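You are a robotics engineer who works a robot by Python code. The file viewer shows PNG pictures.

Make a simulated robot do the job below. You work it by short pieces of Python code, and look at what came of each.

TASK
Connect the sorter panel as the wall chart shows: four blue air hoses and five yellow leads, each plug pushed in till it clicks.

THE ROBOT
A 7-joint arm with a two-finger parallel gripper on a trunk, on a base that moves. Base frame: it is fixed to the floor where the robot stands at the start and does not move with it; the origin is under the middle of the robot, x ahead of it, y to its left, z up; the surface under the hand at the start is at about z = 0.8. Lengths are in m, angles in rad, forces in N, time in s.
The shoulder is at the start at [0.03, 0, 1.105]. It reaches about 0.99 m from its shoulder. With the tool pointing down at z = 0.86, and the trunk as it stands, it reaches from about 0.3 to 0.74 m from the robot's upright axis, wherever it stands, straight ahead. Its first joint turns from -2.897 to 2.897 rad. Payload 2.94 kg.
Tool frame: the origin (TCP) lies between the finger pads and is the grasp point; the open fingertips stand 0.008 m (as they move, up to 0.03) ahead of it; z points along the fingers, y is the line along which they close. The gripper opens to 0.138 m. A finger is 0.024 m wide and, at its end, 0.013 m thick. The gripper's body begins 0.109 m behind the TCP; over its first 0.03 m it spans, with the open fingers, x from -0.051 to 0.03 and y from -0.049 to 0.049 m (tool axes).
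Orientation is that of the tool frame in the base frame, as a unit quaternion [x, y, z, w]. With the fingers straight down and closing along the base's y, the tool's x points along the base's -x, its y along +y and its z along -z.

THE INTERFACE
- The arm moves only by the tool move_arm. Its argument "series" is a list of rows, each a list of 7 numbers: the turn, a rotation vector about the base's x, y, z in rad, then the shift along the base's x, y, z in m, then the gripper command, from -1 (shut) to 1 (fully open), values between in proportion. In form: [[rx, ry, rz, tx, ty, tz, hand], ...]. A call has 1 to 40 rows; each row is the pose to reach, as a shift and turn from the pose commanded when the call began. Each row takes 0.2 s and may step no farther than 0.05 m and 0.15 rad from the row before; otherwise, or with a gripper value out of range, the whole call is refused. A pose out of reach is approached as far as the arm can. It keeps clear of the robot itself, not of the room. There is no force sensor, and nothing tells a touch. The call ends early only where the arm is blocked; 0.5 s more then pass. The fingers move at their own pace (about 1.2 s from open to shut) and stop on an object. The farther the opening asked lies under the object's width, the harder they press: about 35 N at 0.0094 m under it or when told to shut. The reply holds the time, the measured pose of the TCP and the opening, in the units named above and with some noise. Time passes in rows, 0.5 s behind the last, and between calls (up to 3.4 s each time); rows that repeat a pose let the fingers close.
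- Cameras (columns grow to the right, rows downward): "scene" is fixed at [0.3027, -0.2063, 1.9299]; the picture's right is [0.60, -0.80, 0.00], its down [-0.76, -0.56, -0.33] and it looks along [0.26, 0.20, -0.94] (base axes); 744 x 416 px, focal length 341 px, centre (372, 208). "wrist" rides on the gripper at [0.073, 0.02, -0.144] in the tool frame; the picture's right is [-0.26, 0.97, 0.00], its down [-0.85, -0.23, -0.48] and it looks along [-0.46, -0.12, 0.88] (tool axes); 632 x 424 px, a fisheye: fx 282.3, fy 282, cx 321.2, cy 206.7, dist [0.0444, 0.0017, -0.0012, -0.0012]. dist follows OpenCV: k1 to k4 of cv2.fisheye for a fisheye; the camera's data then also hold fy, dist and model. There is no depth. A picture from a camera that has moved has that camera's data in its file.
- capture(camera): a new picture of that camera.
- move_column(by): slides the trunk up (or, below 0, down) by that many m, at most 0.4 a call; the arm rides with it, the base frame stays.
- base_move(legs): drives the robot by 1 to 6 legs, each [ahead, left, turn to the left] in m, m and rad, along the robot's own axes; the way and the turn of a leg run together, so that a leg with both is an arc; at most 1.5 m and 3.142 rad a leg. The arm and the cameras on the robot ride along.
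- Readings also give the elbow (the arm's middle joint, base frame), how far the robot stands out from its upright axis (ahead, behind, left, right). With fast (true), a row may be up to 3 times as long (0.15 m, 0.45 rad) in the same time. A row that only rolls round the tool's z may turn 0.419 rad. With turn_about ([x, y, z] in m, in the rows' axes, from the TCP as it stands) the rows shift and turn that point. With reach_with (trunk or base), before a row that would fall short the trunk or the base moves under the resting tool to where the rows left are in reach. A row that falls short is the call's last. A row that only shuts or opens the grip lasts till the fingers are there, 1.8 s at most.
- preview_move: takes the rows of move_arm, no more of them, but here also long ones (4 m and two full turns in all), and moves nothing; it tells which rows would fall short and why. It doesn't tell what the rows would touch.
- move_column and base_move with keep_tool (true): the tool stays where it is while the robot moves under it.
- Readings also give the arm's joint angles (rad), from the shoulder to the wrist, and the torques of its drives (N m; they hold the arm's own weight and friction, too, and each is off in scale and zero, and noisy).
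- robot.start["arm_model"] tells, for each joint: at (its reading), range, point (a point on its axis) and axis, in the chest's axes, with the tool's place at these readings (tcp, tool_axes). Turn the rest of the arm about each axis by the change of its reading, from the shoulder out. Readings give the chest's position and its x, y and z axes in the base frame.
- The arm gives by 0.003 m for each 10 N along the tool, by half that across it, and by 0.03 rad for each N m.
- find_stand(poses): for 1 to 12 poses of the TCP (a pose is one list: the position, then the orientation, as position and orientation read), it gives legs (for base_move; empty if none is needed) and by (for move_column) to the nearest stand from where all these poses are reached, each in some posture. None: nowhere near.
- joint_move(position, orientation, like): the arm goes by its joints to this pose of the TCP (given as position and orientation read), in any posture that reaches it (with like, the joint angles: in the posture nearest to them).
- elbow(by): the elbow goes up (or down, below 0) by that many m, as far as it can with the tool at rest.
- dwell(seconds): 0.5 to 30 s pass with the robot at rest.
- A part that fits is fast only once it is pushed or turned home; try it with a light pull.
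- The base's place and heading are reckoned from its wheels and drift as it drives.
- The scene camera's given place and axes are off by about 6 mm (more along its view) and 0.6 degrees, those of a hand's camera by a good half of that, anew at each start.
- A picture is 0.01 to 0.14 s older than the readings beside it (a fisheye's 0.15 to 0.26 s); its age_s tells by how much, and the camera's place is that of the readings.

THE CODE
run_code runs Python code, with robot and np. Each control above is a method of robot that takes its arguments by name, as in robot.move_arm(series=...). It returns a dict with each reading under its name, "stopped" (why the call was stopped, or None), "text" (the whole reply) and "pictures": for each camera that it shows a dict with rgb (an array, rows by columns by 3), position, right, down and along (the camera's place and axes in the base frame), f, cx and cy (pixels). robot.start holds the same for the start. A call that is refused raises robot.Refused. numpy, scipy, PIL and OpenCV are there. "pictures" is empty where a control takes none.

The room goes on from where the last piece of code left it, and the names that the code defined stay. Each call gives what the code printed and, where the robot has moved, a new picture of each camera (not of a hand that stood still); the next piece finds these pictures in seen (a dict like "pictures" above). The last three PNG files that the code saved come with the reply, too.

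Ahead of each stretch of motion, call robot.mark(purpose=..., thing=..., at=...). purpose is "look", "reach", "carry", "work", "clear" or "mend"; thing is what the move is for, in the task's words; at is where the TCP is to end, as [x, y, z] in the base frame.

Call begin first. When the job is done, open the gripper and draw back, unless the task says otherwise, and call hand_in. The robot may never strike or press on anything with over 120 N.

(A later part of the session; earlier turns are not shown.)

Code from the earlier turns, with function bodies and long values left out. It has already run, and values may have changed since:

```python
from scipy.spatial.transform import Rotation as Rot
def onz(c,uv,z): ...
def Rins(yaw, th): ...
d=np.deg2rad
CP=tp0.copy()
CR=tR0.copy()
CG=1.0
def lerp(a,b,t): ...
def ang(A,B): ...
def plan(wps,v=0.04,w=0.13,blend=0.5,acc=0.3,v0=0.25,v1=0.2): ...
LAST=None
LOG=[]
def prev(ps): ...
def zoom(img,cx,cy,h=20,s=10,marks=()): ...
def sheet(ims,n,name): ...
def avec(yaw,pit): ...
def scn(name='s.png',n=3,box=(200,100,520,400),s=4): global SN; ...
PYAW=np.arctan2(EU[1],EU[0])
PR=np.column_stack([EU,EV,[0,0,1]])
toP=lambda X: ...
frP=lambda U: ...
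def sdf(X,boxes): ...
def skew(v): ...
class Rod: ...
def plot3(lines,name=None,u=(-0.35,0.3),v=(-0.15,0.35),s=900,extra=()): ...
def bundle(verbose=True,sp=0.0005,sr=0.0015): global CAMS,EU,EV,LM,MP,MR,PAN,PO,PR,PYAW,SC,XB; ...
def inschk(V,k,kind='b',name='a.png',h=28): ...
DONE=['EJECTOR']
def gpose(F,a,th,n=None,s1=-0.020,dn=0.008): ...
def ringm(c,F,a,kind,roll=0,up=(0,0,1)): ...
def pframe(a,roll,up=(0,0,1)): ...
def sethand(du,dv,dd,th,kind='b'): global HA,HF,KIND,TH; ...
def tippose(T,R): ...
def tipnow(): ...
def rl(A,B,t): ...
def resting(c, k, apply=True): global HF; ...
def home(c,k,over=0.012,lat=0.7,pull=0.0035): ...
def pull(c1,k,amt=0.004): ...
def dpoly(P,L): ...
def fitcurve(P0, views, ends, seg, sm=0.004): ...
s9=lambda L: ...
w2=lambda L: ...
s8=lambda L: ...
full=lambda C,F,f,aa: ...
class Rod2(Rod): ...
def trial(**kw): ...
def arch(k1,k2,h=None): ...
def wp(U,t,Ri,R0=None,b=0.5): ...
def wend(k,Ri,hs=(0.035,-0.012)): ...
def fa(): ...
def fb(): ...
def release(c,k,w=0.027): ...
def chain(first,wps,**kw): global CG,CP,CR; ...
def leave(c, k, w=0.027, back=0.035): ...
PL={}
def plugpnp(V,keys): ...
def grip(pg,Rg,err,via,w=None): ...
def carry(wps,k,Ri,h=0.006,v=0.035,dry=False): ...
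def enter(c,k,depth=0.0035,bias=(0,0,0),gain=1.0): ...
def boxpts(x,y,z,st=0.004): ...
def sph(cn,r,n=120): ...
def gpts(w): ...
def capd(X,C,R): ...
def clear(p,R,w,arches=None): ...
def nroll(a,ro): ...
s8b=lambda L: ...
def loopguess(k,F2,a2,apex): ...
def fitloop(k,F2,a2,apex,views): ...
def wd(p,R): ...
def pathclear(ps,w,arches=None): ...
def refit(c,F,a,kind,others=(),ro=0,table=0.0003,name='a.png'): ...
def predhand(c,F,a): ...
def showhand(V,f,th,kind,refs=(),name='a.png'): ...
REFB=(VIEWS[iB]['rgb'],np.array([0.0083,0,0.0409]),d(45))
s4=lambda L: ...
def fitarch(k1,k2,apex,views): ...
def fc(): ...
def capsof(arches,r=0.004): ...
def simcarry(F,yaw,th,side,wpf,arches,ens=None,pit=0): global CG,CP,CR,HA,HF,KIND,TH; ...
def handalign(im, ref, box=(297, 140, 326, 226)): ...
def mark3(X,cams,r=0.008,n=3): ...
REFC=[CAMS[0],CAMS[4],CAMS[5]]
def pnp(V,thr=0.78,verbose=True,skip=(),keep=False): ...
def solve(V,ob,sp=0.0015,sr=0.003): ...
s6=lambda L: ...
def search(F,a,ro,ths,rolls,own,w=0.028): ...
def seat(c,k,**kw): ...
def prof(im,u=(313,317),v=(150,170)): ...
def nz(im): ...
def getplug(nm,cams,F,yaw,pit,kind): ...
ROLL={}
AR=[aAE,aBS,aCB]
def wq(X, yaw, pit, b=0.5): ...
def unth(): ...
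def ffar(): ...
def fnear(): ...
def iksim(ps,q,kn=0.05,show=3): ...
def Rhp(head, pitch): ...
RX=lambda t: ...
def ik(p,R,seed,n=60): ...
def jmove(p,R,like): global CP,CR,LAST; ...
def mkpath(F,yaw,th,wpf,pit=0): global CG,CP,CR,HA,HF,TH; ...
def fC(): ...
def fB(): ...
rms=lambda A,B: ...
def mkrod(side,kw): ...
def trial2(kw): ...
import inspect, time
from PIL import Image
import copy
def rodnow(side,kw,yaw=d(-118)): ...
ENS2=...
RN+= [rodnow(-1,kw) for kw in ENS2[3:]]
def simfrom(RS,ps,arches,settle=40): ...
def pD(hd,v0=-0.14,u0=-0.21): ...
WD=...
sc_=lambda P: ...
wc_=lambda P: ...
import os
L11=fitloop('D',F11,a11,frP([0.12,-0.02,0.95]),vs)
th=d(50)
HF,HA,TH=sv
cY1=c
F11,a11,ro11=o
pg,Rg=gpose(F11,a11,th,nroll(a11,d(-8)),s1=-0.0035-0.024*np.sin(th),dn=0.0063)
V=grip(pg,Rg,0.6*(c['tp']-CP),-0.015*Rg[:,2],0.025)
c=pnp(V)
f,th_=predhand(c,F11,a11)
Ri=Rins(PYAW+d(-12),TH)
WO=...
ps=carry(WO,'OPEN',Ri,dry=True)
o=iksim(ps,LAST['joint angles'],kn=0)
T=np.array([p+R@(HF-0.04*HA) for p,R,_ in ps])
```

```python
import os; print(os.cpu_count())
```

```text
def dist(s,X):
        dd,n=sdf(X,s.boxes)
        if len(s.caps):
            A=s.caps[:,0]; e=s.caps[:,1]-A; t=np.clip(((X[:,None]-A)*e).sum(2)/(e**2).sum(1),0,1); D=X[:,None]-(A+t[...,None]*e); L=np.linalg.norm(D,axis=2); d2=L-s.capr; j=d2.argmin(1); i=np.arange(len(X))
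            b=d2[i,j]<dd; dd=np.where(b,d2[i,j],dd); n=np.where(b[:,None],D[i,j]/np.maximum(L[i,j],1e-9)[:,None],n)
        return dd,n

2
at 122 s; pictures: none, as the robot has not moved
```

```python
class Rod3(Rod2):
    end=None; gc=None
    def dist(s,X):
        dd,n=Rod2.dist(s,X); i=np.arange(len(X))
        A=s.P[:-1]; B=s.P[1:]; r=np.full(len(A),0.005); r[-1]=0.008; ok=abs(s.li[:,None]-np.arange(len(A))[None])>3
        A=np.vstack([A,s.p0]); B=np.vstack([B,s.P[0]]); r=np.r_[r,0.008]; ok=np.c_[ok,s.li>3]
        if s.gc is not None:
            C,rr,lo,hi=s.gc; A=np.vstack([A,C[:,0]]); B=np.vstack([B,C[:,1]]); r=np.r_[r,rr]; ok=np.c_[ok,np.repeat(((s.li>=lo)&(s.li<=hi))[:,None],len(C),1)]
        e=B-A; t=np.clip(((X[:,None]-A)*e).sum(2)/(e**2).sum(1),0,1); D=X[:,None]-(A+t[...,None]*e); L=np.linalg.norm(D,axis=2); d2=np.where(ok,L-r,9); j=d2.argmin(1)
        b=d2[i,j]<dd; return np.where(b,d2[i,j],dd),np.where(b[:,None],D[i,j]/np.maximum(L[i,j],1e-9)[:,None],n)
    def step(s,p0,R0,it=5,drag=0.02):
        s.p0=p0; s.R0=R0; X=s.fk(); Xp=X.copy() if s.X is None else s.X; kc=60.
        if not hasattr(s,'fn'): s.fn=np.zeros(len(X))
        for _ in range(it):
            th=Rot.from_matrix(s.Q.transpose(0,2,1)@s.rel).as_rotvec(); e=th-s.tp; ke=np.minimum(s.k2,s.ty/np.maximum(abs(e),1e-9))
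            tau=-np.einsum('ijk,ik->ij',s.R,s.kj[:,None]*th*[s.tw,1,1]+ke*e)
            dd,n=s.dist(X); pen=s.r-dd; act=pen>0; fn=kc*np.maximum(pen,0); dx=X-Xp; dt=dx-n*(dx*n).sum(1)[:,None]
            kt=s.mu*s.fn/np.sqrt((dt**2).sum(1)+4e-9)
            F=n*fn[:,None]-kt[:,None]*dt-drag*dx; F[:,2]-=9.81*s.m
            nn=n[:,:,None]*n[:,None,:]; Kp=kc*act[:,None,None]*nn+kt[:,None,None]*(np.eye(3)-nn)+drag*np.eye(3)
            J=(-skew(X[:,None]-s.P[None,:-1])*s.mask[:,:,None,None]).transpose(0,2,1,3).reshape(len(X),3,-1)
            Jf=J.reshape(-1,3*s.n); H=Jf.T@(Kp@J).reshape(-1,3*s.n); Kj=np.einsum('ijk,ik,ilk->ijl',s.R,(1.3 if s.end is None else 2.5)*s.kj[:,None]*[s.tw,1,1]+ke,s.R)
            i=np.arange(s.n); H=H.reshape(s.n,3,s.n,3); H[i,:,i,:]+=Kj; H=H.reshape(3*s.n,-1); rhs=tau.ravel()+Jf.T@F.ravel()
            if s.end is not None:
                Jp=(-skew(s.P[-1]-s.P[:-1])).transpose(1,0,2).reshape(3,-1); Jr=np.tile(np.eye(3),s.n); s.fe=300*(s.end[0]-s.P[-1]); s.me=0.5*Rot.from_matrix(s.end[1]@s.R[-1].T).as_rotvec()
                H=H+300*Jp.T@Jp+0.5*Jr.T@Jr; rhs=rhs+Jp.T@s.fe+Jr.T@s.me
            dl=np.linalg.solve(H,rhs); mv=np.abs(Jf@dl).max(); dl*=min(1,0.003/max(mv,1e-9))
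            s.rel=s.rel@Rot.from_rotvec(np.einsum('ikj,ik->ij',s.R,dl.reshape(-1,3))).as_matrix(); X=s.fk()
        th=Rot.from_matrix(s.Q.transpose(0,2,1)@s.rel).as_rotvec(); y=s.ty/s.k2; s.tp=th-np.clip(th-s.tp,-y,y); s.twist=th[:,0].sum()
        dd,n=s.dist(X); s.fn=0.5*s.fn+0.5*np.minimum(kc*np.maximum(s.r-dd,0),0.3); s.X=X
    def moveend(s,pt,Rt,n=25):
        a=(s.P[-1].copy(),s.R[-1].copy(),0)
        for t in np.linspace(0,1,n): s.end=lerp(a,(pt,Rt,0),t)[:2]; s.step(s.p0,s.R0)
    def drive2(s,poses,HF,HA,ds=0.003,settle=30):
        p,R,_=poses[0]; a=R@HA; a0=s.R[-1][:,0]; v=np.cross(a0,a); Rt=Rot.from_rotvec(v/max(np.linalg.norm(v),1e-9)*np.arccos(np.clip(a0@a,-1,1))).as_matrix()@s.R[-1]
        s.moveend(p+R@HF,Rt); M=R.T@Rt; s.hist=[]; s.log=[]
        GC=np.array([[[0,.018,-.01],[0,.025,-.11]],[[0,-.018,-.01],[0,-.025,-.11]],[[0,-.02,-.14],[0,.02,-.14]],[[0,0,-.17],[0,0,-.3]]]); GR=np.array([.012,.012,.032,.048])
        for a,b in zip(poses[:-1],poses[1:]):
            n=int(max(np.linalg.norm(b[0]-a[0]),0.15*ang(a[1],b[1]))/ds)+1
            for t in np.arange(1,n+1)/n:
                p,R,_=lerp(a,b,t); s.end=(p+R@HF,R@M); s.gc=(p+GC@R.T,GR,0,s.n-4); s.step(s.p0,s.R0)
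            s.hist.append(s.line()); s.log.append((np.linalg.norm(s.fe),np.linalg.norm(s.me),s.twist))
        for _ in range(settle): s.step(s.p0,s.R0,it=3)
        s.held=s.line(); s.gc=None
        for _ in range(settle): s.step(s.p0,s.R0,it=3)
        return s
def to3(r): r=copy.deepcopy(r); r.__class__=Rod3; return r
# state after plugging D
sv=(CP,CR,CG,HF,HA,TH); CP,CR=LOG[51]['cp'],LOG[51]['cR']; TH=d(44.7); HF=np.array([0.0075,-0.0001,0.038]); HA=np.array([np.sin(TH),0,np.cos(TH)])
RiD=Rins(PYAW+d(23),TH); psD=plan(WD+wend('D',RiD),v=0.035); RD=[]
for r0 in (RN[0],RN[3],RN[4]):
    rd=to3(r0); rd.caps,rd.capr=capsof(AR,0.006); rd.drive([(CP,CR,-1)]+psD,HF,HA,settle=30,ds=0.004); RD.append(rd); print(toP(rd.free()[0]).round(3),np.rad2deg(rd.twist))
CP,CR,CG,HF,HA,TH=sv
psO=[(CP,CR,-1)]+ps+[(tippose(LM['OPEN']+[0,0,-0.012],Ri),Ri,-1)]; RO=[]
for r0 in RD:
    rd=copy.deepcopy(r0); rd.drive2(psO,HF,HA); RO.append(rd); print(np.array(rd.log).round(2)[::3].T)
sheet([plot3([r.line() for r in RO],u=(-0.25,0.25),v=(-0.15,0.35),extra=AR),plot3([RO[1].hist[i] for i in (0,4,7,10,13,16,20)],u=(-0.25,0.25),v=(-0.15,0.35),extra=AR)],2,'a.png')
```

```text
[-0.016 -0.072  0.809] 32.58228286482312
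[-0.06  -0.099  0.806] 8.813945476952997
[-0.07  -0.096  0.806] 25.492944306874687
[[ 0.19  0.23  0.28  0.33  0.41  0.4   0.46  0.38]
 [ 0.01  0.01  0.02  0.03  0.04  0.03  0.04  0.03]
 [ 0.6   0.46  0.1   0.02 -0.61 -1.38 -1.19 -0.94]]
[[ 0.15  0.19  0.24  0.29  0.35  0.36  0.32  0.29]
 [ 0.01  0.01  0.01  0.02  0.03  0.03  0.03  0.02]
 [ 0.28  0.08 -0.1  -0.2  -0.61 -1.2   0.78  0.97]]
[[ 0.13  0.17  0.18  0.21  0.26  0.26  0.23  0.21]
 [ 0.    0.01  0.01  0.01  0.02  0.02  0.02  0.01]
 [ 0.43  0.38 -0.1  -0.21 -0.87 -1.5   0.92  1.03]]
at 122 s; pictures: a.png
```

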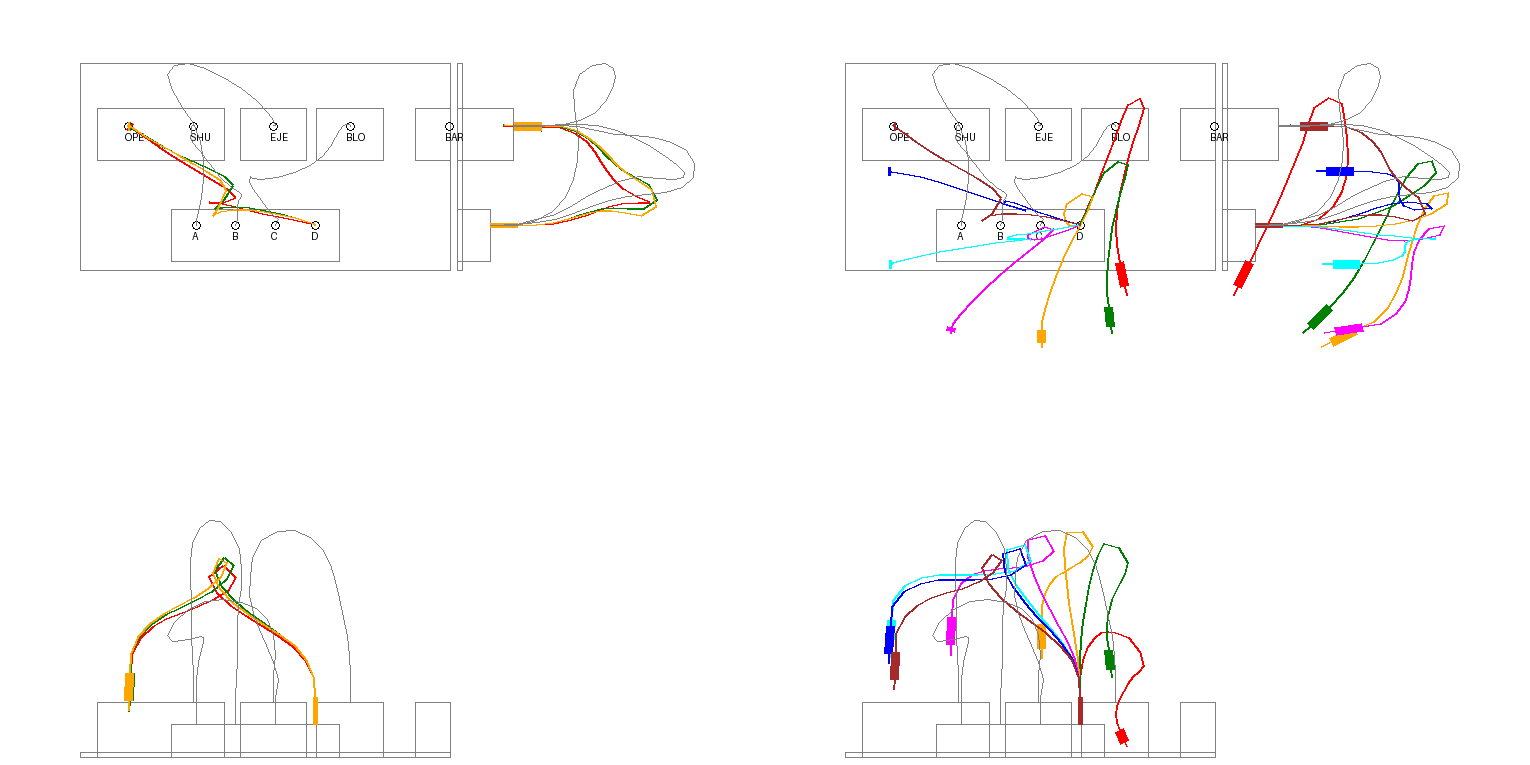

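```python
V=carry(WO,'OPEN',Ri,v=0.032); c=inschk(V,'OPEN','b'); scn('s.png',box=(260,90,420,240),s=7)
```

```text
25 every row is in reach
rows 25 t 127.2 stopped None pos [0.7062, 0.3481, 0.9091] err mm [-0.5  0.4 -0.5] rot mrad [ 2.6 -0.2  1.5] w 0.0159
   q [-0.445, 1.148, 0.576, 1.065, -1.569, 1.145, 1.869] tau [0.38, -23.37, 2.08, -5.5, -1.31, 0.27, 0.1]
pnp ["'A", "'B", "'C", "'OPEN", "'SHUT"] [-0.3 -0.7  3.3  0.3  1.2  0.6] rms 0.25 sd [0.24 0.19 0.17]
tip-socket mm [-0.9 -0.   7.5] axis [-0.001  0.004 -1.   ] tcp-cmd [-0.8 -0.2  1.5]
at 127 s; pictures: scene, wrist, a.png, s.png
```

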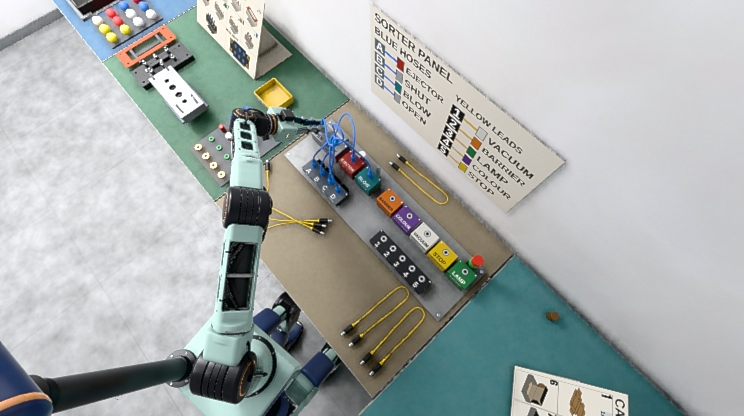

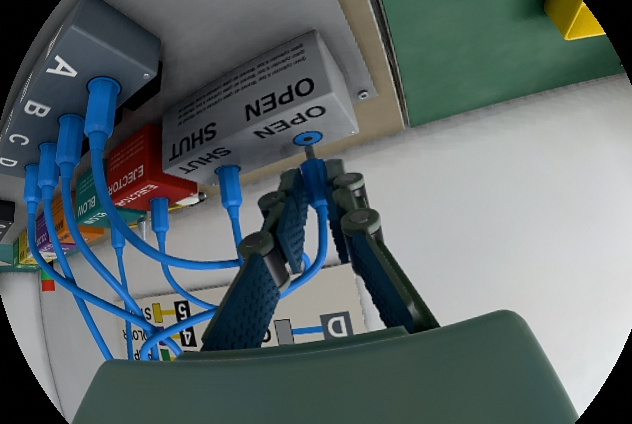

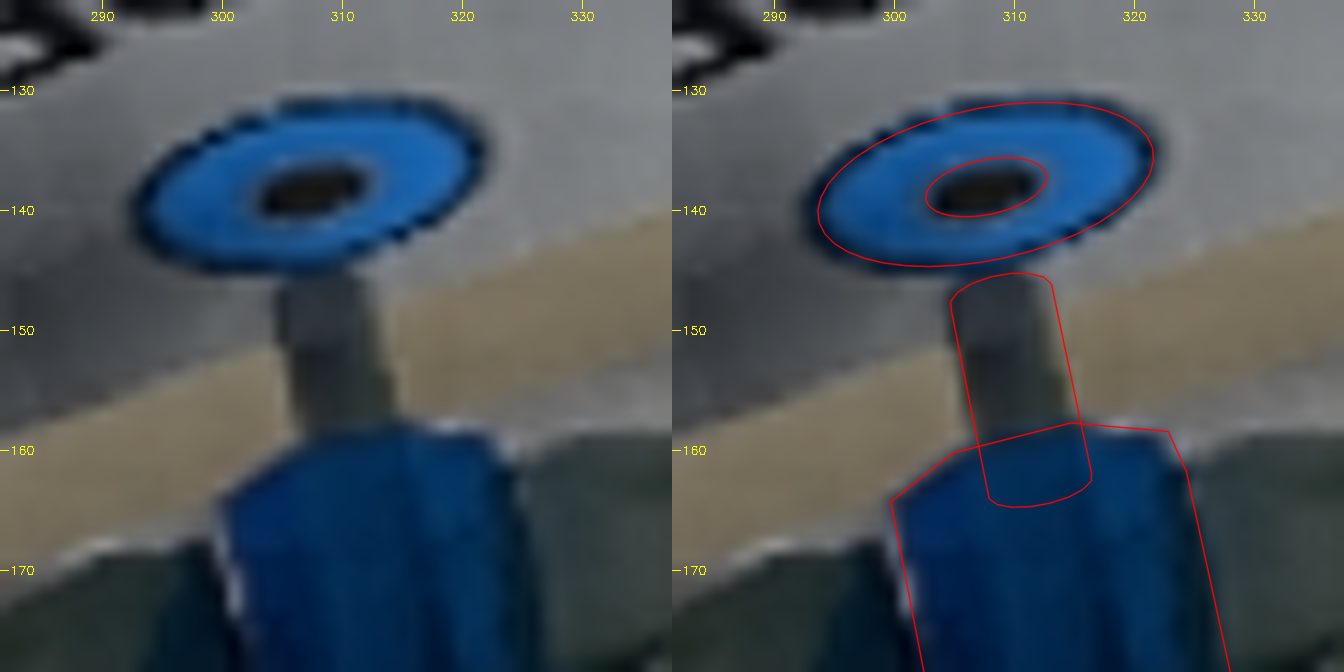

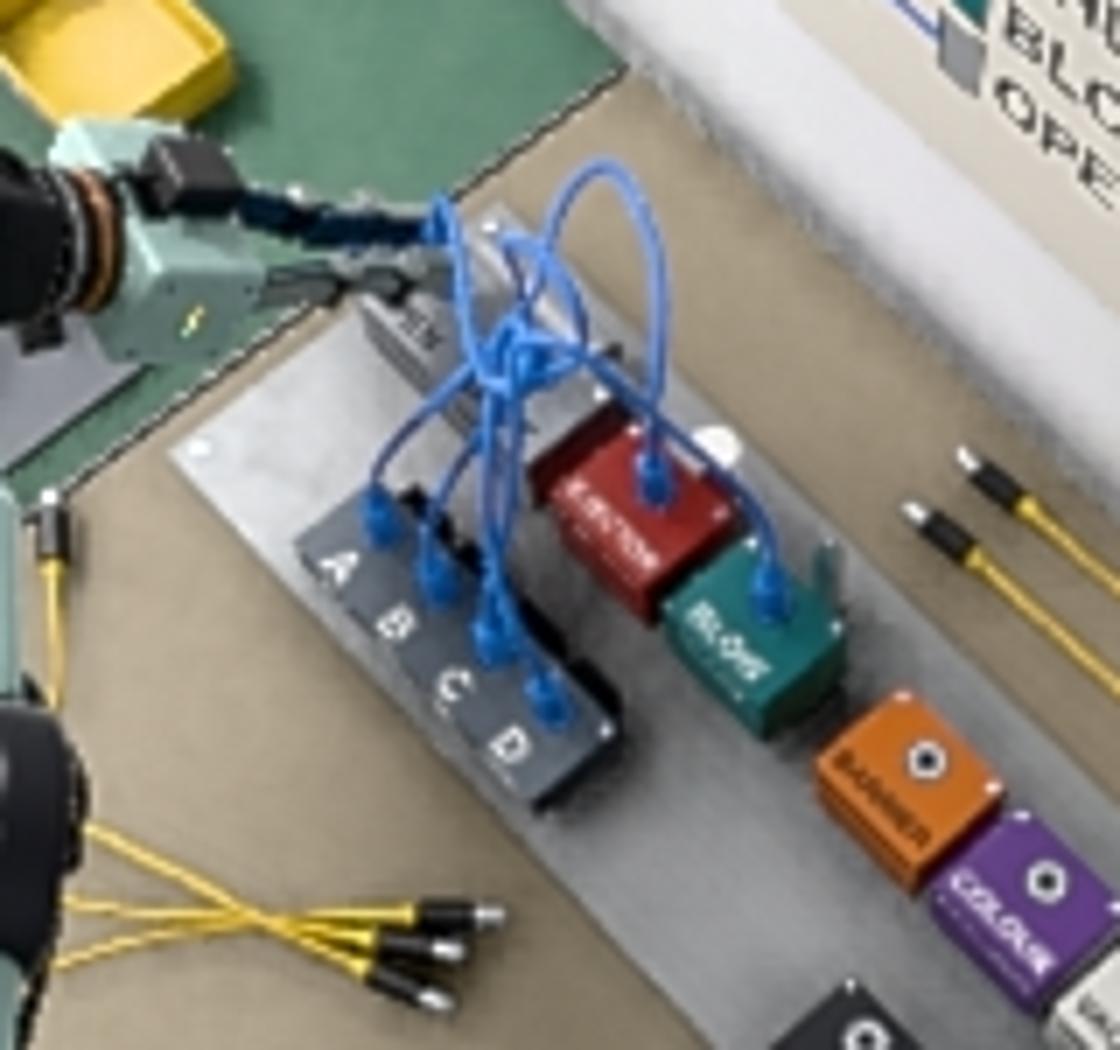

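```python
sethand(-1.9,-4.0,-0.0041,d(49.7),'b')
c2,ok=seat(c,'OPEN'); print(ok)
```

```text
HF [ 0.0089 -0.0002  0.0379] tip [ 0.0181 -0.0002  0.0457]
off [-1.  -0.1  7.4]
rows 4 t 128.3 stopped None pos [0.7059, 0.3485, 0.9013] err mm [-1.8  0.7  2.7] rot mrad [ 2.9 -3.  -0.4] w 0.0159
   q [-0.45, 1.162, 0.565, 1.061, -1.578, 1.136, 1.885] tau [0.6, -19.83, 1.77, -3.75, -0.51, 0.16, 0.11]
pnp ["'A", "'B", "'C", "'OPEN", "'SHUT"] [-1.3 -1.3  1.6  0.   2.  -1.3] rms 0.24 sd [0.24 0.19 0.16]
tip-socket mm [-0.7  0.4 -1.9] axis [ 0.003  0.003 -1.   ] tcp-cmd [-1.7  0.2  3.1]
rows 5 t 129.5 stopped None pos [0.7064, 0.3472, 0.892] err mm [-1.7 -0.4 12.5] rot mrad [ -0.4 -19.7  -0.2] w 0.0159
   q [-0.464, 1.185, 0.548, 1.049, -1.592, 1.129, 1.908] tau [2.28, -9.83, 0.51, -0.87, 1.24, -1.41, 0.1]
pressed: face-socket mm [-0.4  0.1  0.7] tcp-cmd [-2.1  0.4 12.5]
rows 3 t 130.3 stopped None pos [0.707, 0.3485, 0.8947] err mm [-1.1  0.9 -1.3] rot mrad [ 0.8  4.7 -1.9] w 0.0159
   q [-0.457, 1.173, 0.555, 1.051, -1.566, 1.127, 1.881] tau [1.28, -27.09, 2.14, -7.5, -2.17, 0.38, 0.13]
pulled: face-socket mm [-0.2  0.2  0.7] tcp-cmd [-1.6  0.4 -3.8]
True
at 130 s; pictures: scene, wrist, e.png, a.png
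```

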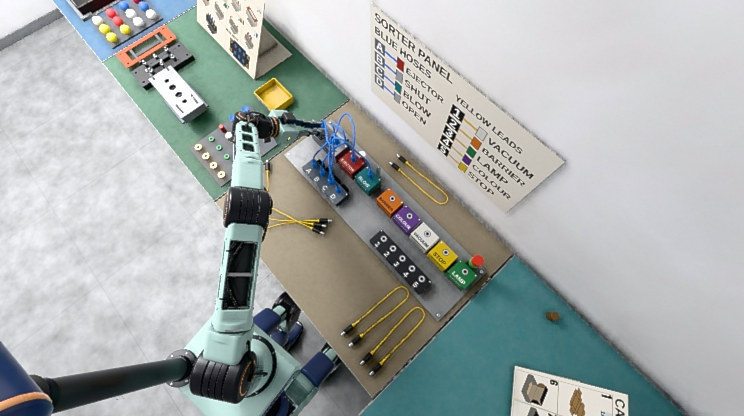

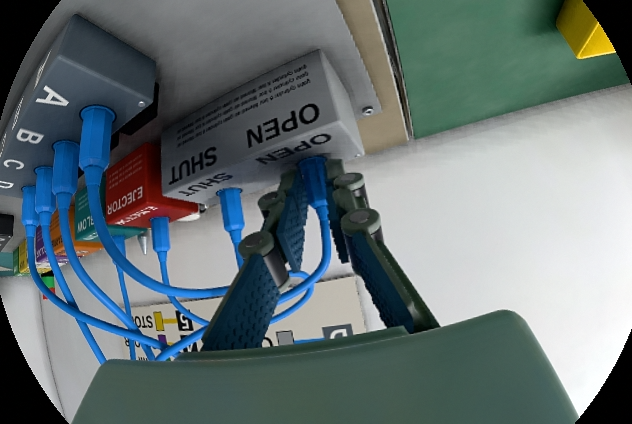

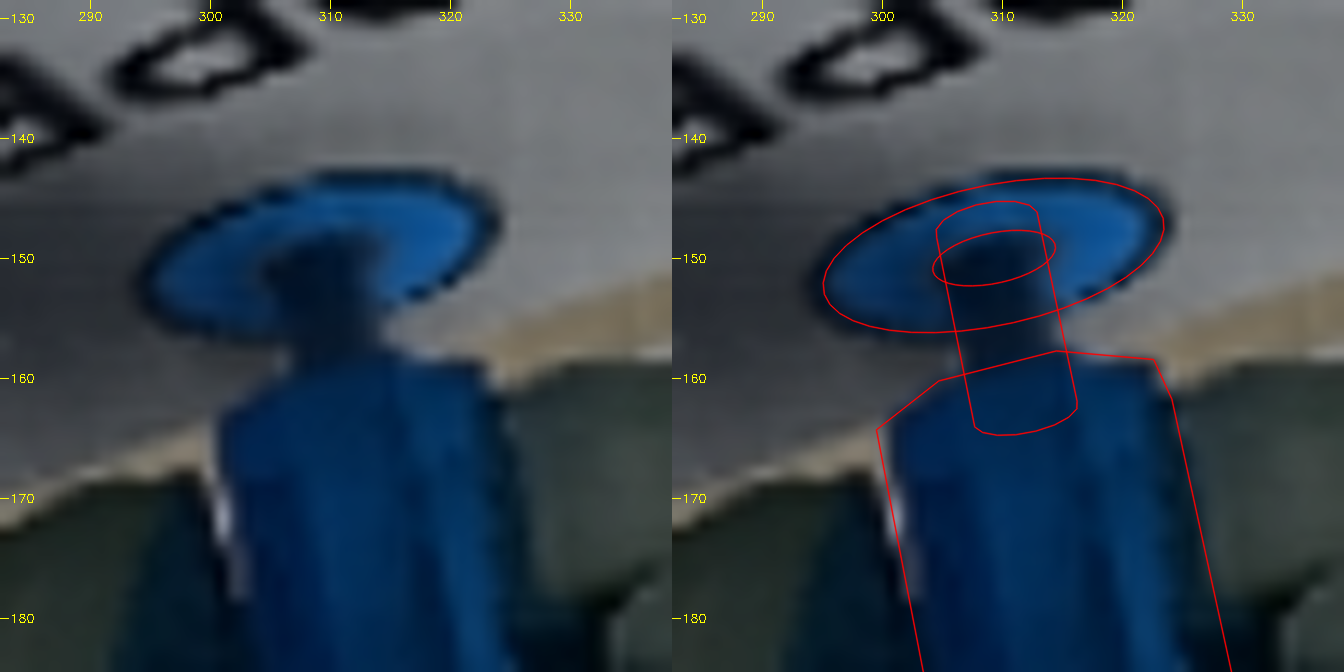

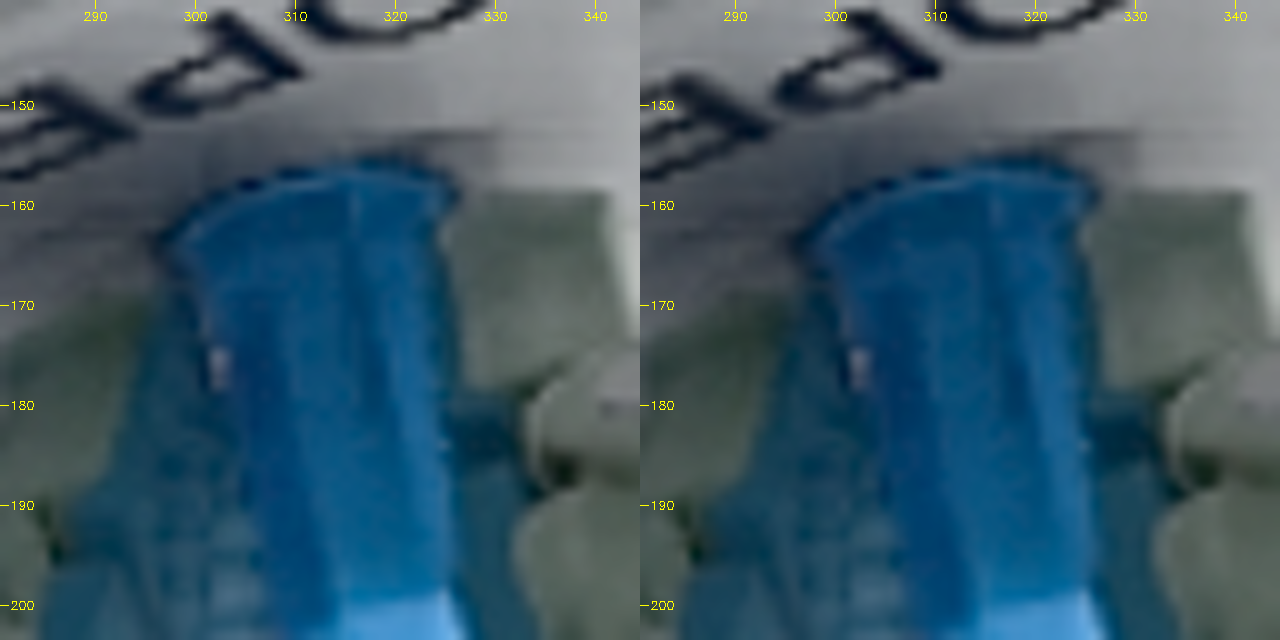

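```python
DONE.append('OPEN'); cO2=c2
scn('s.png',n=4,box=(375,140,465,220),s=12)
ims=[]
for nm,uv,tipuv in (('fn',(392.3,164.0),(390,162.3)),('ff',(399.0,156.6),(397.5,155))):
    F=onz(SN,np.array(uv),0.808); ims+=getplug(nm,[SN],F,np.rad2deg(PYAW)+88,0,'y')[:1]; print(toP(PL[nm][0]))
Image.fromarray(cY1['rgb']).crop((270,0,600,150)).resize((1650,750),Image.BICUBIC).save('w.png')
sheet([zoom(SN['rgb'],398,164,h=16,s=24,marks=ringm(SN,*PL['fn'],ROLL['fn'])+ringm(SN,*PL['ff'],ROLL['ff']))],1,'a.png')
```

```text
fn F [0.7861 0.0755 0.8082] tip [0.7874 0.0879 0.8073] yaw 84.1 pit -4.0 roll -3.6 sd [0.8  0.93 0.3 ] [6.4 3.1 9.7] res 6.5
[ 0.2157 -0.041   0.8082]
ff F [0.8285 0.0717 0.8084] tip [0.8297 0.0842 0.8085] yaw 84.2 pit 0.1 roll 13.1 sd [1.34 0.58 2.53] [ 5.2  3.  10.3] res 6.5
[ 0.258  -0.0368  0.8084]
at 130 s; pictures: s.png, w.png, a.png
```

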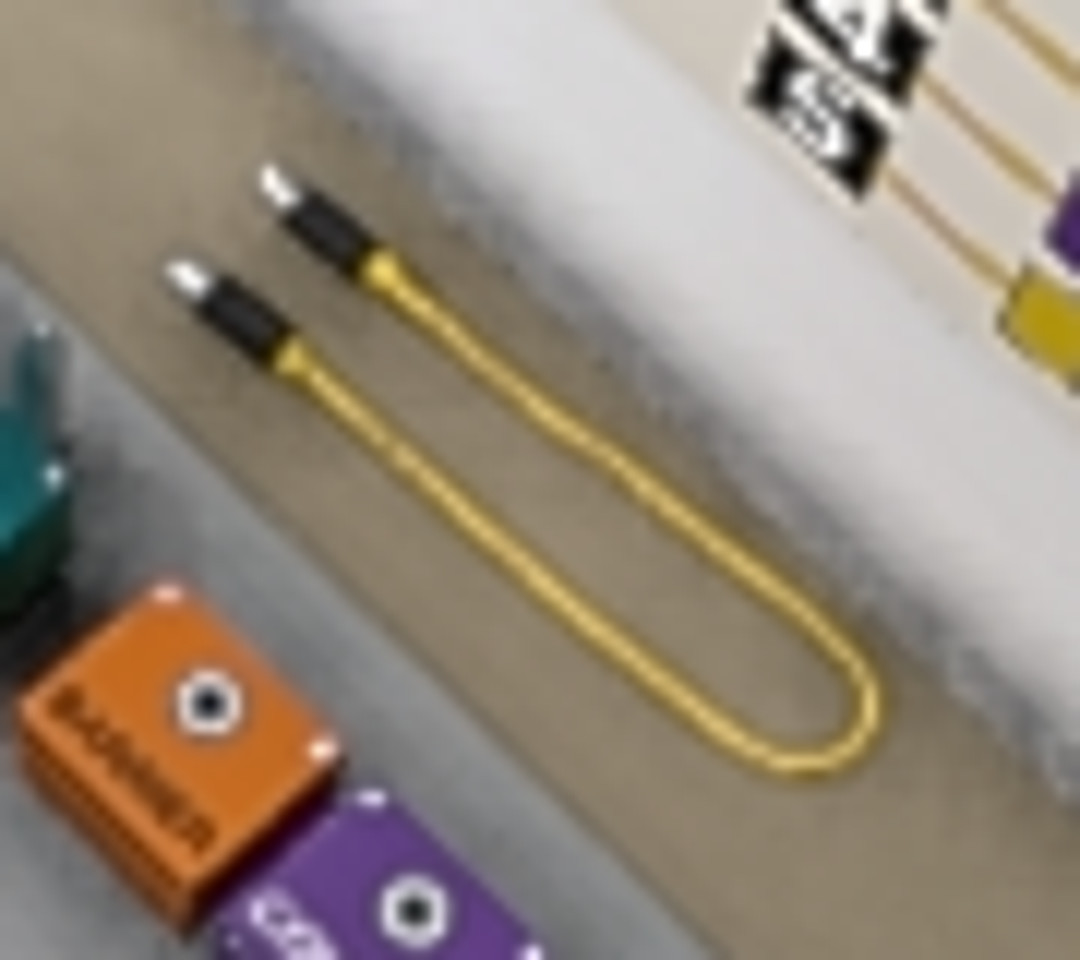

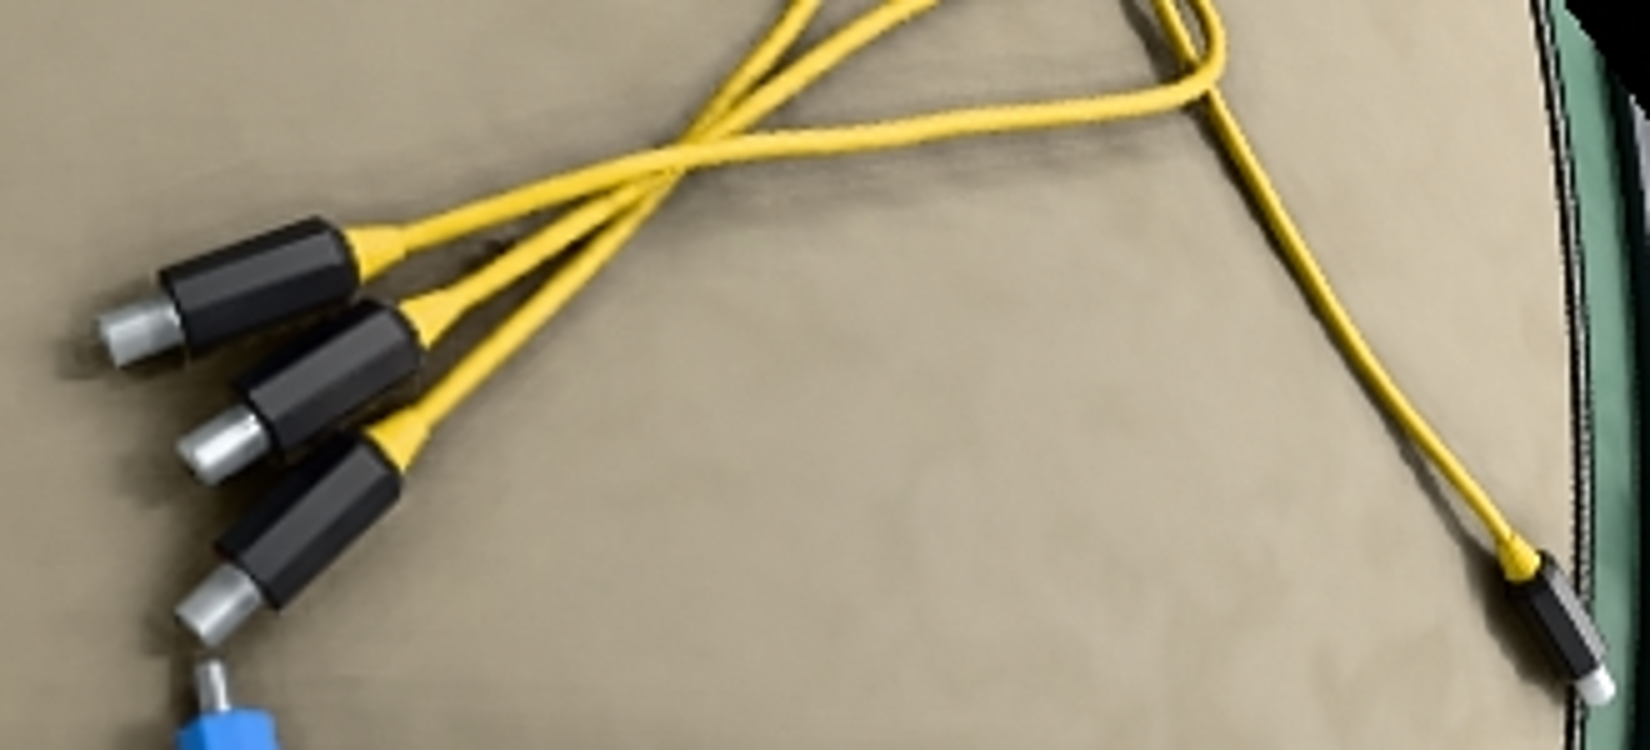

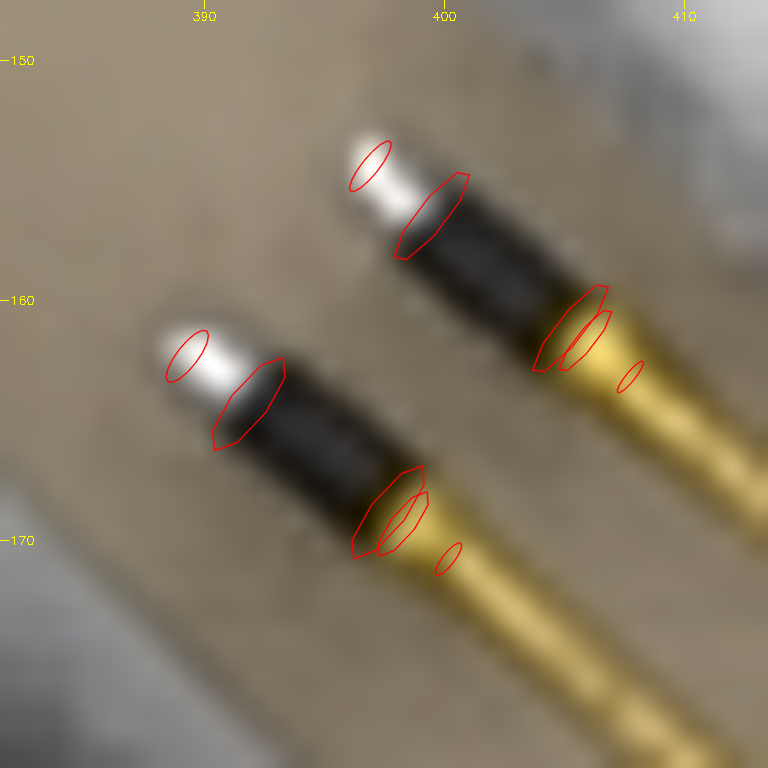

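```python
Ff,af,_=PL['fn']; Ff=np.r_[Ff[:2],0.808]; yf=d(84.1); af=avec(yf,0)
aDO=np.vstack([LM['D'],RO[1].line()[1:-2],LM['OPEN']]); AR.append(aDO)
for th in (45,52):
  for dy in (0,8,12,16):
    for rr in (0,5,10):
        ag=avec(yf-d(dy),0); Fg=Ff-0.017*af+0.017*ag
        for sg in (1,-1):
            pg,Rg=gpose(Fg,ag,d(th),nroll(ag,d(rr*sg)),s1=-0.0035-0.024*np.sin(d(th)),dn=0.0062-0.027*np.sin(d(rr)))
            if rr==0 or Rg[0,2]>np.cos(yf-d(dy))*np.cos(d(th)): print(th,dy,rr*sg,wd(pg,Rg),wd(pg+[0,0,0.04],Rg),clear(pg,Rg,0.028),prev([(pg,Rg,0)])[:60]); break
```

```text
45 0 0 0.752 0.749 [  2.2 -12.   32.   86.2] would fall short: row 1 (row 1: the arm is stretched; short 
45 0 -5 0.733 0.73 [ 2.2  7.1 30.9 84. ] would fall short: row 1 (row 1: the arm is stretched; short 
45 0 -10 0.714 0.711 [ 2.2 25.8 29.1 81.8] every row is in reach
45 8 0 0.724 0.72 [ 2.2 17.  28.7 81.3] would fall short: row 1 (row 1: the arm is stretched; short 
45 8 -5 0.705 0.701 [ 2.2 32.5 26.5 77.7] every row is in reach
45 8 -10 0.686 0.682 [ 2.2 25.8 24.2 74.4] every row is in reach
45 12 0 0.709 0.706 [ 2.2 31.5 27.1 78.1] every row is in reach
45 12 -5 0.69 0.687 [ 2.2 27.4 24.7 74.2] every row is in reach
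45 12 -10 0.671 0.668 [ 2.2 21.4 22.2 70.7] every row is in reach
45 16 0 0.695 0.691 [ 2.2 28.8 25.8 74.9] every row is in reach
45 16 -5 0.676 0.673 [ 2.2 23.8 23.2 70.9] every row is in reach
45 16 -10 0.658 0.654 [ 2.2 19.3 20.5 67.1] every row is in reach
52 0 0 0.748 0.746 [ 2.3 -9.8 30.8 83.4] would fall short: row 1 (row 1: the arm is stretched; short 
52 0 -5 0.727 0.725 [ 2.3 11.3 28.9 79.8] would fall short: row 1 (row 1: the arm is stretched; short 
52 0 -10 0.706 0.704 [ 2.3 31.3 27.  76.5] every row is in reach
52 8 0 0.723 0.721 [ 2.3 15.5 27.4 77.4] would fall short: row 1 (row 1: the arm is stretched; short 
52 8 -5 0.702 0.7 [ 2.3 36.4 25.  73.3] every row is in reach
52 8 -10 0.681 0.679 [ 2.3 35.6 22.6 69.5] every row is in reach
52 12 0 0.71 0.708 [ 2.3 28.1 26.  74.5] every row is in reach
52 12 -5 0.69 0.687 [ 2.3 38.6 23.5 70.2] every row is in reach
52 12 -10 0.669 0.667 [ 2.3 33.1 20.9 65.9] every row is in reach
52 16 0 0.698 0.696 [ 2.3 34.5 25.  71.8] every row is in reach
52 16 -5 0.678 0.675 [ 2.3 36.3 22.4 67.1] every row is in reach
52 16 -10 0.657 0.655 [ 2.3 32.  19.6 61.2] every row is in reach
at 130 s; pictures: scene, wrist
```

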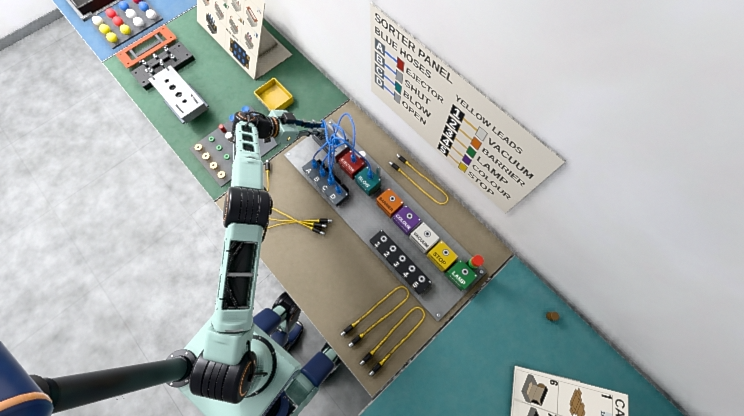

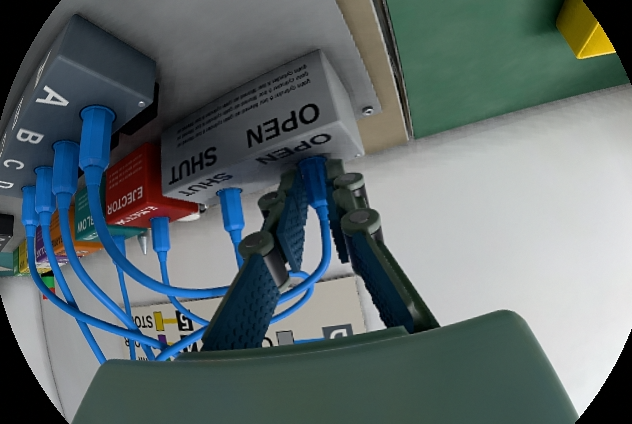

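```python
class hand:
    # plan with another hand state for a while
    def __init__(s,p,R,F,th,g=-1): s.a=(np.array(p),R,g,R.T@(np.asarray(F)-p),np.array([np.sin(th),0,np.cos(th)]),th)
    def __enter__(s):
        global CP,CR,CG,HF,HA,TH
        s.sv=(CP,CR,CG,HF,HA,TH); CP,CR,CG,HF,HA,TH=s.a
    def __exit__(s,*e):
        global CP,CR,CG,HF,HA,TH
        CP,CR,CG,HF,HA,TH=s.sv
def s1of(th): return -0.0035-0.024*np.sin(th)
def wP(U,hd,pit,b=0.5): return wq(frP(U),PYAW+d(hd+180),d(pit),b)
thf=d(48); ag=avec(yf-d(13),0); Fg=Ff-0.017*af+0.017*ag
pgf,Rgf=gpose(Fg,ag,thf,nroll(ag,d(-4)),s1=s1of(thf),dn=0.0043); print(wd(pgf,Rgf),clear(pgf,Rgf,0.03))
def liftf(): return [wP([0.20,-0.06,0.87],-103,-12),wP([0.165,-0.15,1.0],-85,-55),wP([0.13,-0.22,1.16],-50,-78)]
E3=[ENS2[0],ENS2[3],ENS2[4]]
with hand(pgf,Rgf,Fg,thf):
    psl=plan(liftf(),v=0.035); print([wd(p,R) for p,R,_ in psl]); pathclear(psl[1:],0.016); RL=[]
    for kw in E3:
        rd=to3(mkrod(1,kw)); rd.caps,rd.capr=capsof(AR,0.006); rd.drive([(CP,CR,-1)]+psl,HF,HA,settle=30,ds=0.004); RL.append(rd); print(toP(rd.free()[0]).round(3))
    HFf=HF.copy()
plot3([r.line() for r in RL],'a.png',u=(-0.2,0.32),v=(-0.55,0.1),extra=[np.array([h[-1] for h in r.hist]) for r in RL]+[RL[1].hist[i] for i in range(0,len(psl),3)]+AR);
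```

```text
0.69 [ 2.3 32.4 23.4 71.6]
[0.688, 0.683, 0.678, 0.681, 0.688, 0.696, 0.704, 0.71, 0.712, 0.71, 0.704, 0.694, 0.681, 0.666, 0.654, 0.647, 0.644]
min clear [finger-box, body-box, plugs, cables] [23.7 46.5 28.4 63.7] at [0 0 0 2] of 16 max reach 0.712
[ 0.212 -0.279  0.944]
[ 0.214 -0.271  0.897]
[ 0.209 -0.272  0.884]
at 130 s; pictures: a.png
```

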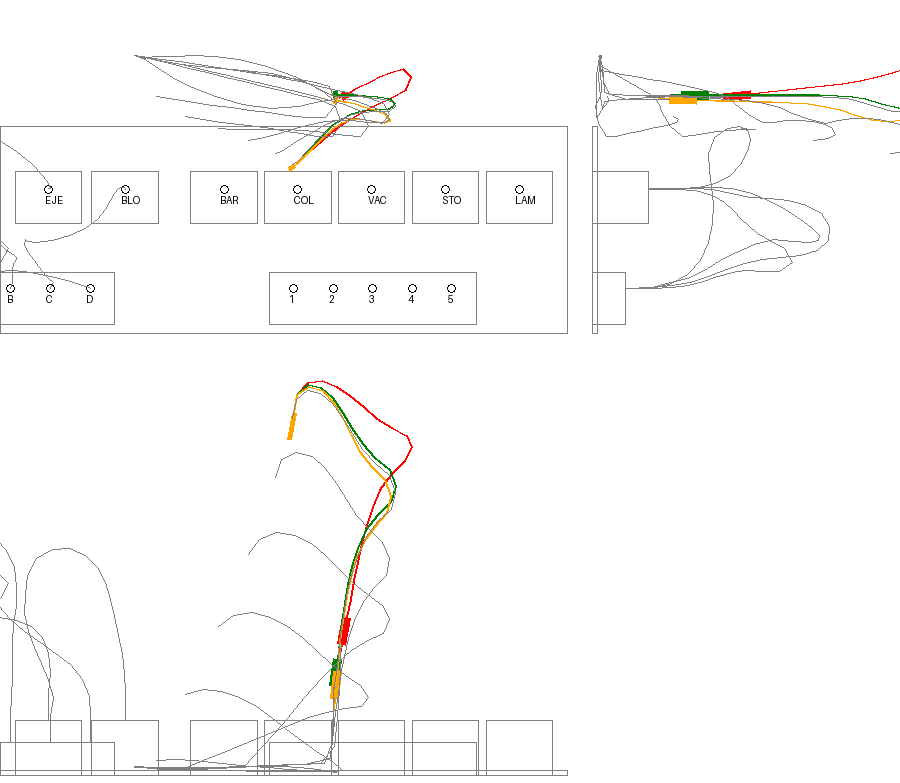

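```python
def liftf(): return [wP([0.198,-0.06,0.87],-103,-15),wP([0.15,-0.15,1.0],-82,-62),wP([0.12,-0.22,1.18],-45,-80)]
def second(rd,k,hd,via,th=d(50),roll=0,arches=None):
    rd=copy.deepcopy(rd); F,a=rd.free(); p,R=gpose(F,a,th,nroll(a,d(roll)),s1=s1of(th),dn=0.007)
    with hand(p,R,F,th):
        Ri=Rins(PYAW+d(hd),th); U=toP(F); ps=[(CP,CR,-1)]+plan([wp(U+[-0.015,0,0.04],0.1,Ri)]+[wp(u_,t,Ri) for u_,t in via]+wend(k,Ri),v=0.035)
        rd.drive2(ps,HF,HA,ds=0.004)
    return rd
def first(RS,state,wpf,k,hd,arches):
    out=[]
    with hand(*state):
        Ri=Rins(PYAW+d(hd),TH); ps=[(CP,CR,-1)]+plan(wpf()+wend(k,Ri),v=0.035)
        for r0 in RS:
            rd=copy.deepcopy(r0); rd.caps,rd.capr=capsof(arches,0.006); rd.drive(ps,HF,HA,settle=30,ds=0.005); out.append(rd); print('  free',toP(rd.free()[0]).round(3),(rd.free()[1]@PR).round(2))
    return out
with hand(pgf,Rgf,Fg,thf):
    psl=plan(liftf(),v=0.035); print(max(wd(p,R) for p,R,_ in psl)); RL=[]
    for kw in E3:
        rd=to3(mkrod(1,kw)); rd.drive([(CP,CR,-1)]+psl,HF,HA,settle=30,ds=0.005); RL.append(rd)
    st=(psl[-1][0],psl[-1][1],psl[-1][0]+psl[-1][1]@HF,thf)
t0=time.time()
A1=first(RL,st,lambda:[wP([-0.19,-0.27,1.16],-5,-60,0.35),wP([-0.21,-0.29,0.99],-5,-55),wP([-0.10,-0.26,0.905],-5,-75)],'1',-5,AR)
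A2=[second(r,'VACUUM',10,[([-0.07,-0.31,0.90],0.8)]) for r in A1]
B1=first(RL,st,lambda:[wP([-0.19,-0.27,1.16],-5,-60,0.35),wP([-0.21,-0.29,0.99],-5,-55),wP([-0.05,-0.31,0.905],-5,-75)],'VACUUM',-5,AR)
B2=[second(r,'1',-5,[([-0.07,-0.23,0.89],0.8)]) for r in B1]
print(time.time()-t0,[np.rad2deg(r.twist).round() for r in A2+B2])
kw=dict(u=(-0.2,0.25),v=(-0.55,-0.05),s=700)
sheet([plot3([r.line() for r in X],**kw) for X in (A1,A2,B1,B2)],2,'a.png')
```

```text
0.702
  free [-0.071 -0.237  0.816] [-0.84 -0.33 -0.43]
  free [-0.074 -0.23   0.805] [-0.68 -0.66 -0.32]
  free [-0.088 -0.177  0.805] [-0.95 -0.24 -0.21]
  free [-0.065 -0.276  0.808] [-0.67 -0.43 -0.61]
  free [-0.078 -0.252  0.806] [-0.79 -0.28 -0.54]
  free [-0.091 -0.237  0.806] [-0.87 -0.2  -0.45]
31.186462879180908 [np.float64(7.0), np.float64(-18.0), np.float64(-22.0), np.float64(64.0), np.float64(35.0), np.float64(29.0)]
at 130 s; pictures: a.png
```

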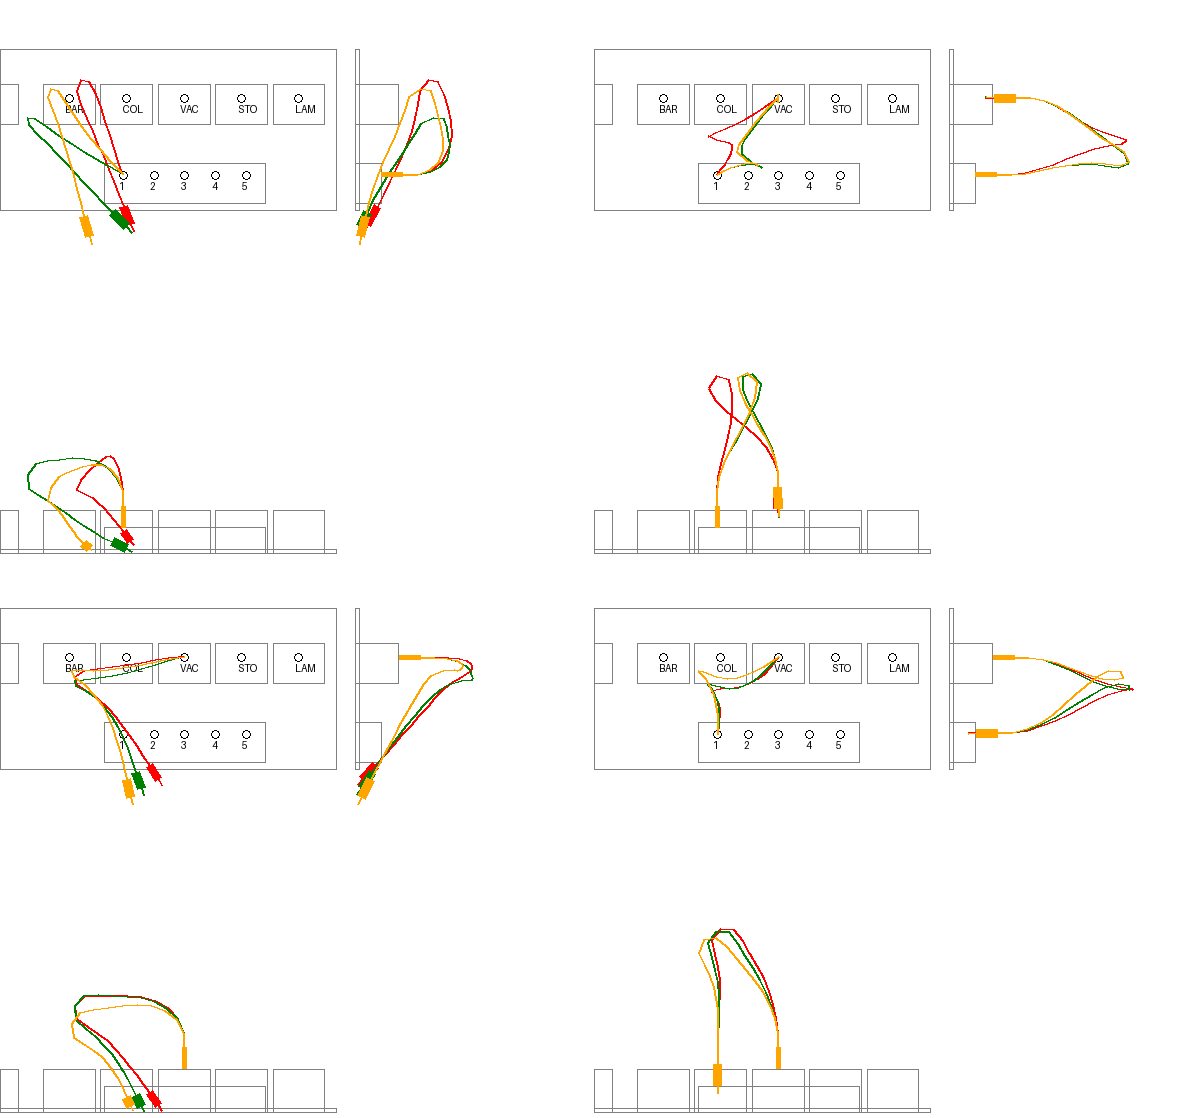

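```python
E4=[ENS2[0],ENS2[3],dict(EI=0.0005,ty=0.0005,mp=0.012,mu=0.2,tw=0.6,EI2=0.004),dict(EI=0.0003,ty=0.0003,mp=0.012,mu=0.2,tw=1.0,EI2=0.003)]
with hand(pgf,Rgf,Fg,thf):
    RL=[]
    for kw in E4:
        rd=to3(mkrod(1,kw)); rd.drive([(CP,CR,-1)]+psl,HF,HA,settle=30,ds=0.005); RL.append(rd)
t0=time.time(); ims=[]; kw=dict(u=(-0.2,0.25),v=(-0.55,-0.05),s=700)
for h,v0 in ((-25,-0.33),(10,-0.33)):
    A1=first(RL,st,lambda:[wP([-0.2,v0+0.02,1.16],h,-60,0.35),wP([-0.22,v0,0.99],h,-55),wP([-0.10,v0+0.01,0.905],h,-75),wP([-0.015,-0.28,0.885],h,-88)],'1',h,AR)
    A2=[second(r,'VACUUM',10,[([-0.07,-0.31,0.90],0.8)]) for r in A1]
    ims+=[plot3([r.line() for r in X],**kw) for X in (A1,A2)]
print(time.time()-t0); sheet(ims,2,'a.png')
```

```text
free [-0.072 -0.294  0.815] [-0.89 -0.12 -0.44]
  free [-0.069 -0.257  0.807] [-0.59 -0.61 -0.53]
  free [-0.092 -0.321  0.806] [-0.88 -0.13 -0.46]
  free [-0.114 -0.296  0.806] [-0.94 -0.04 -0.35]
  free [-0.069 -0.217  0.805] [-0.74 -0.5  -0.45]
  free [-0.076 -0.24   0.805] [-0.6  -0.74 -0.29]
  free [-0.071 -0.251  0.806] [-0.51 -0.73 -0.46]
  free [-0.105 -0.262  0.807] [-0.71 -0.71  0.01]
48.18264293670654
at 130 s; pictures: a.png
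```

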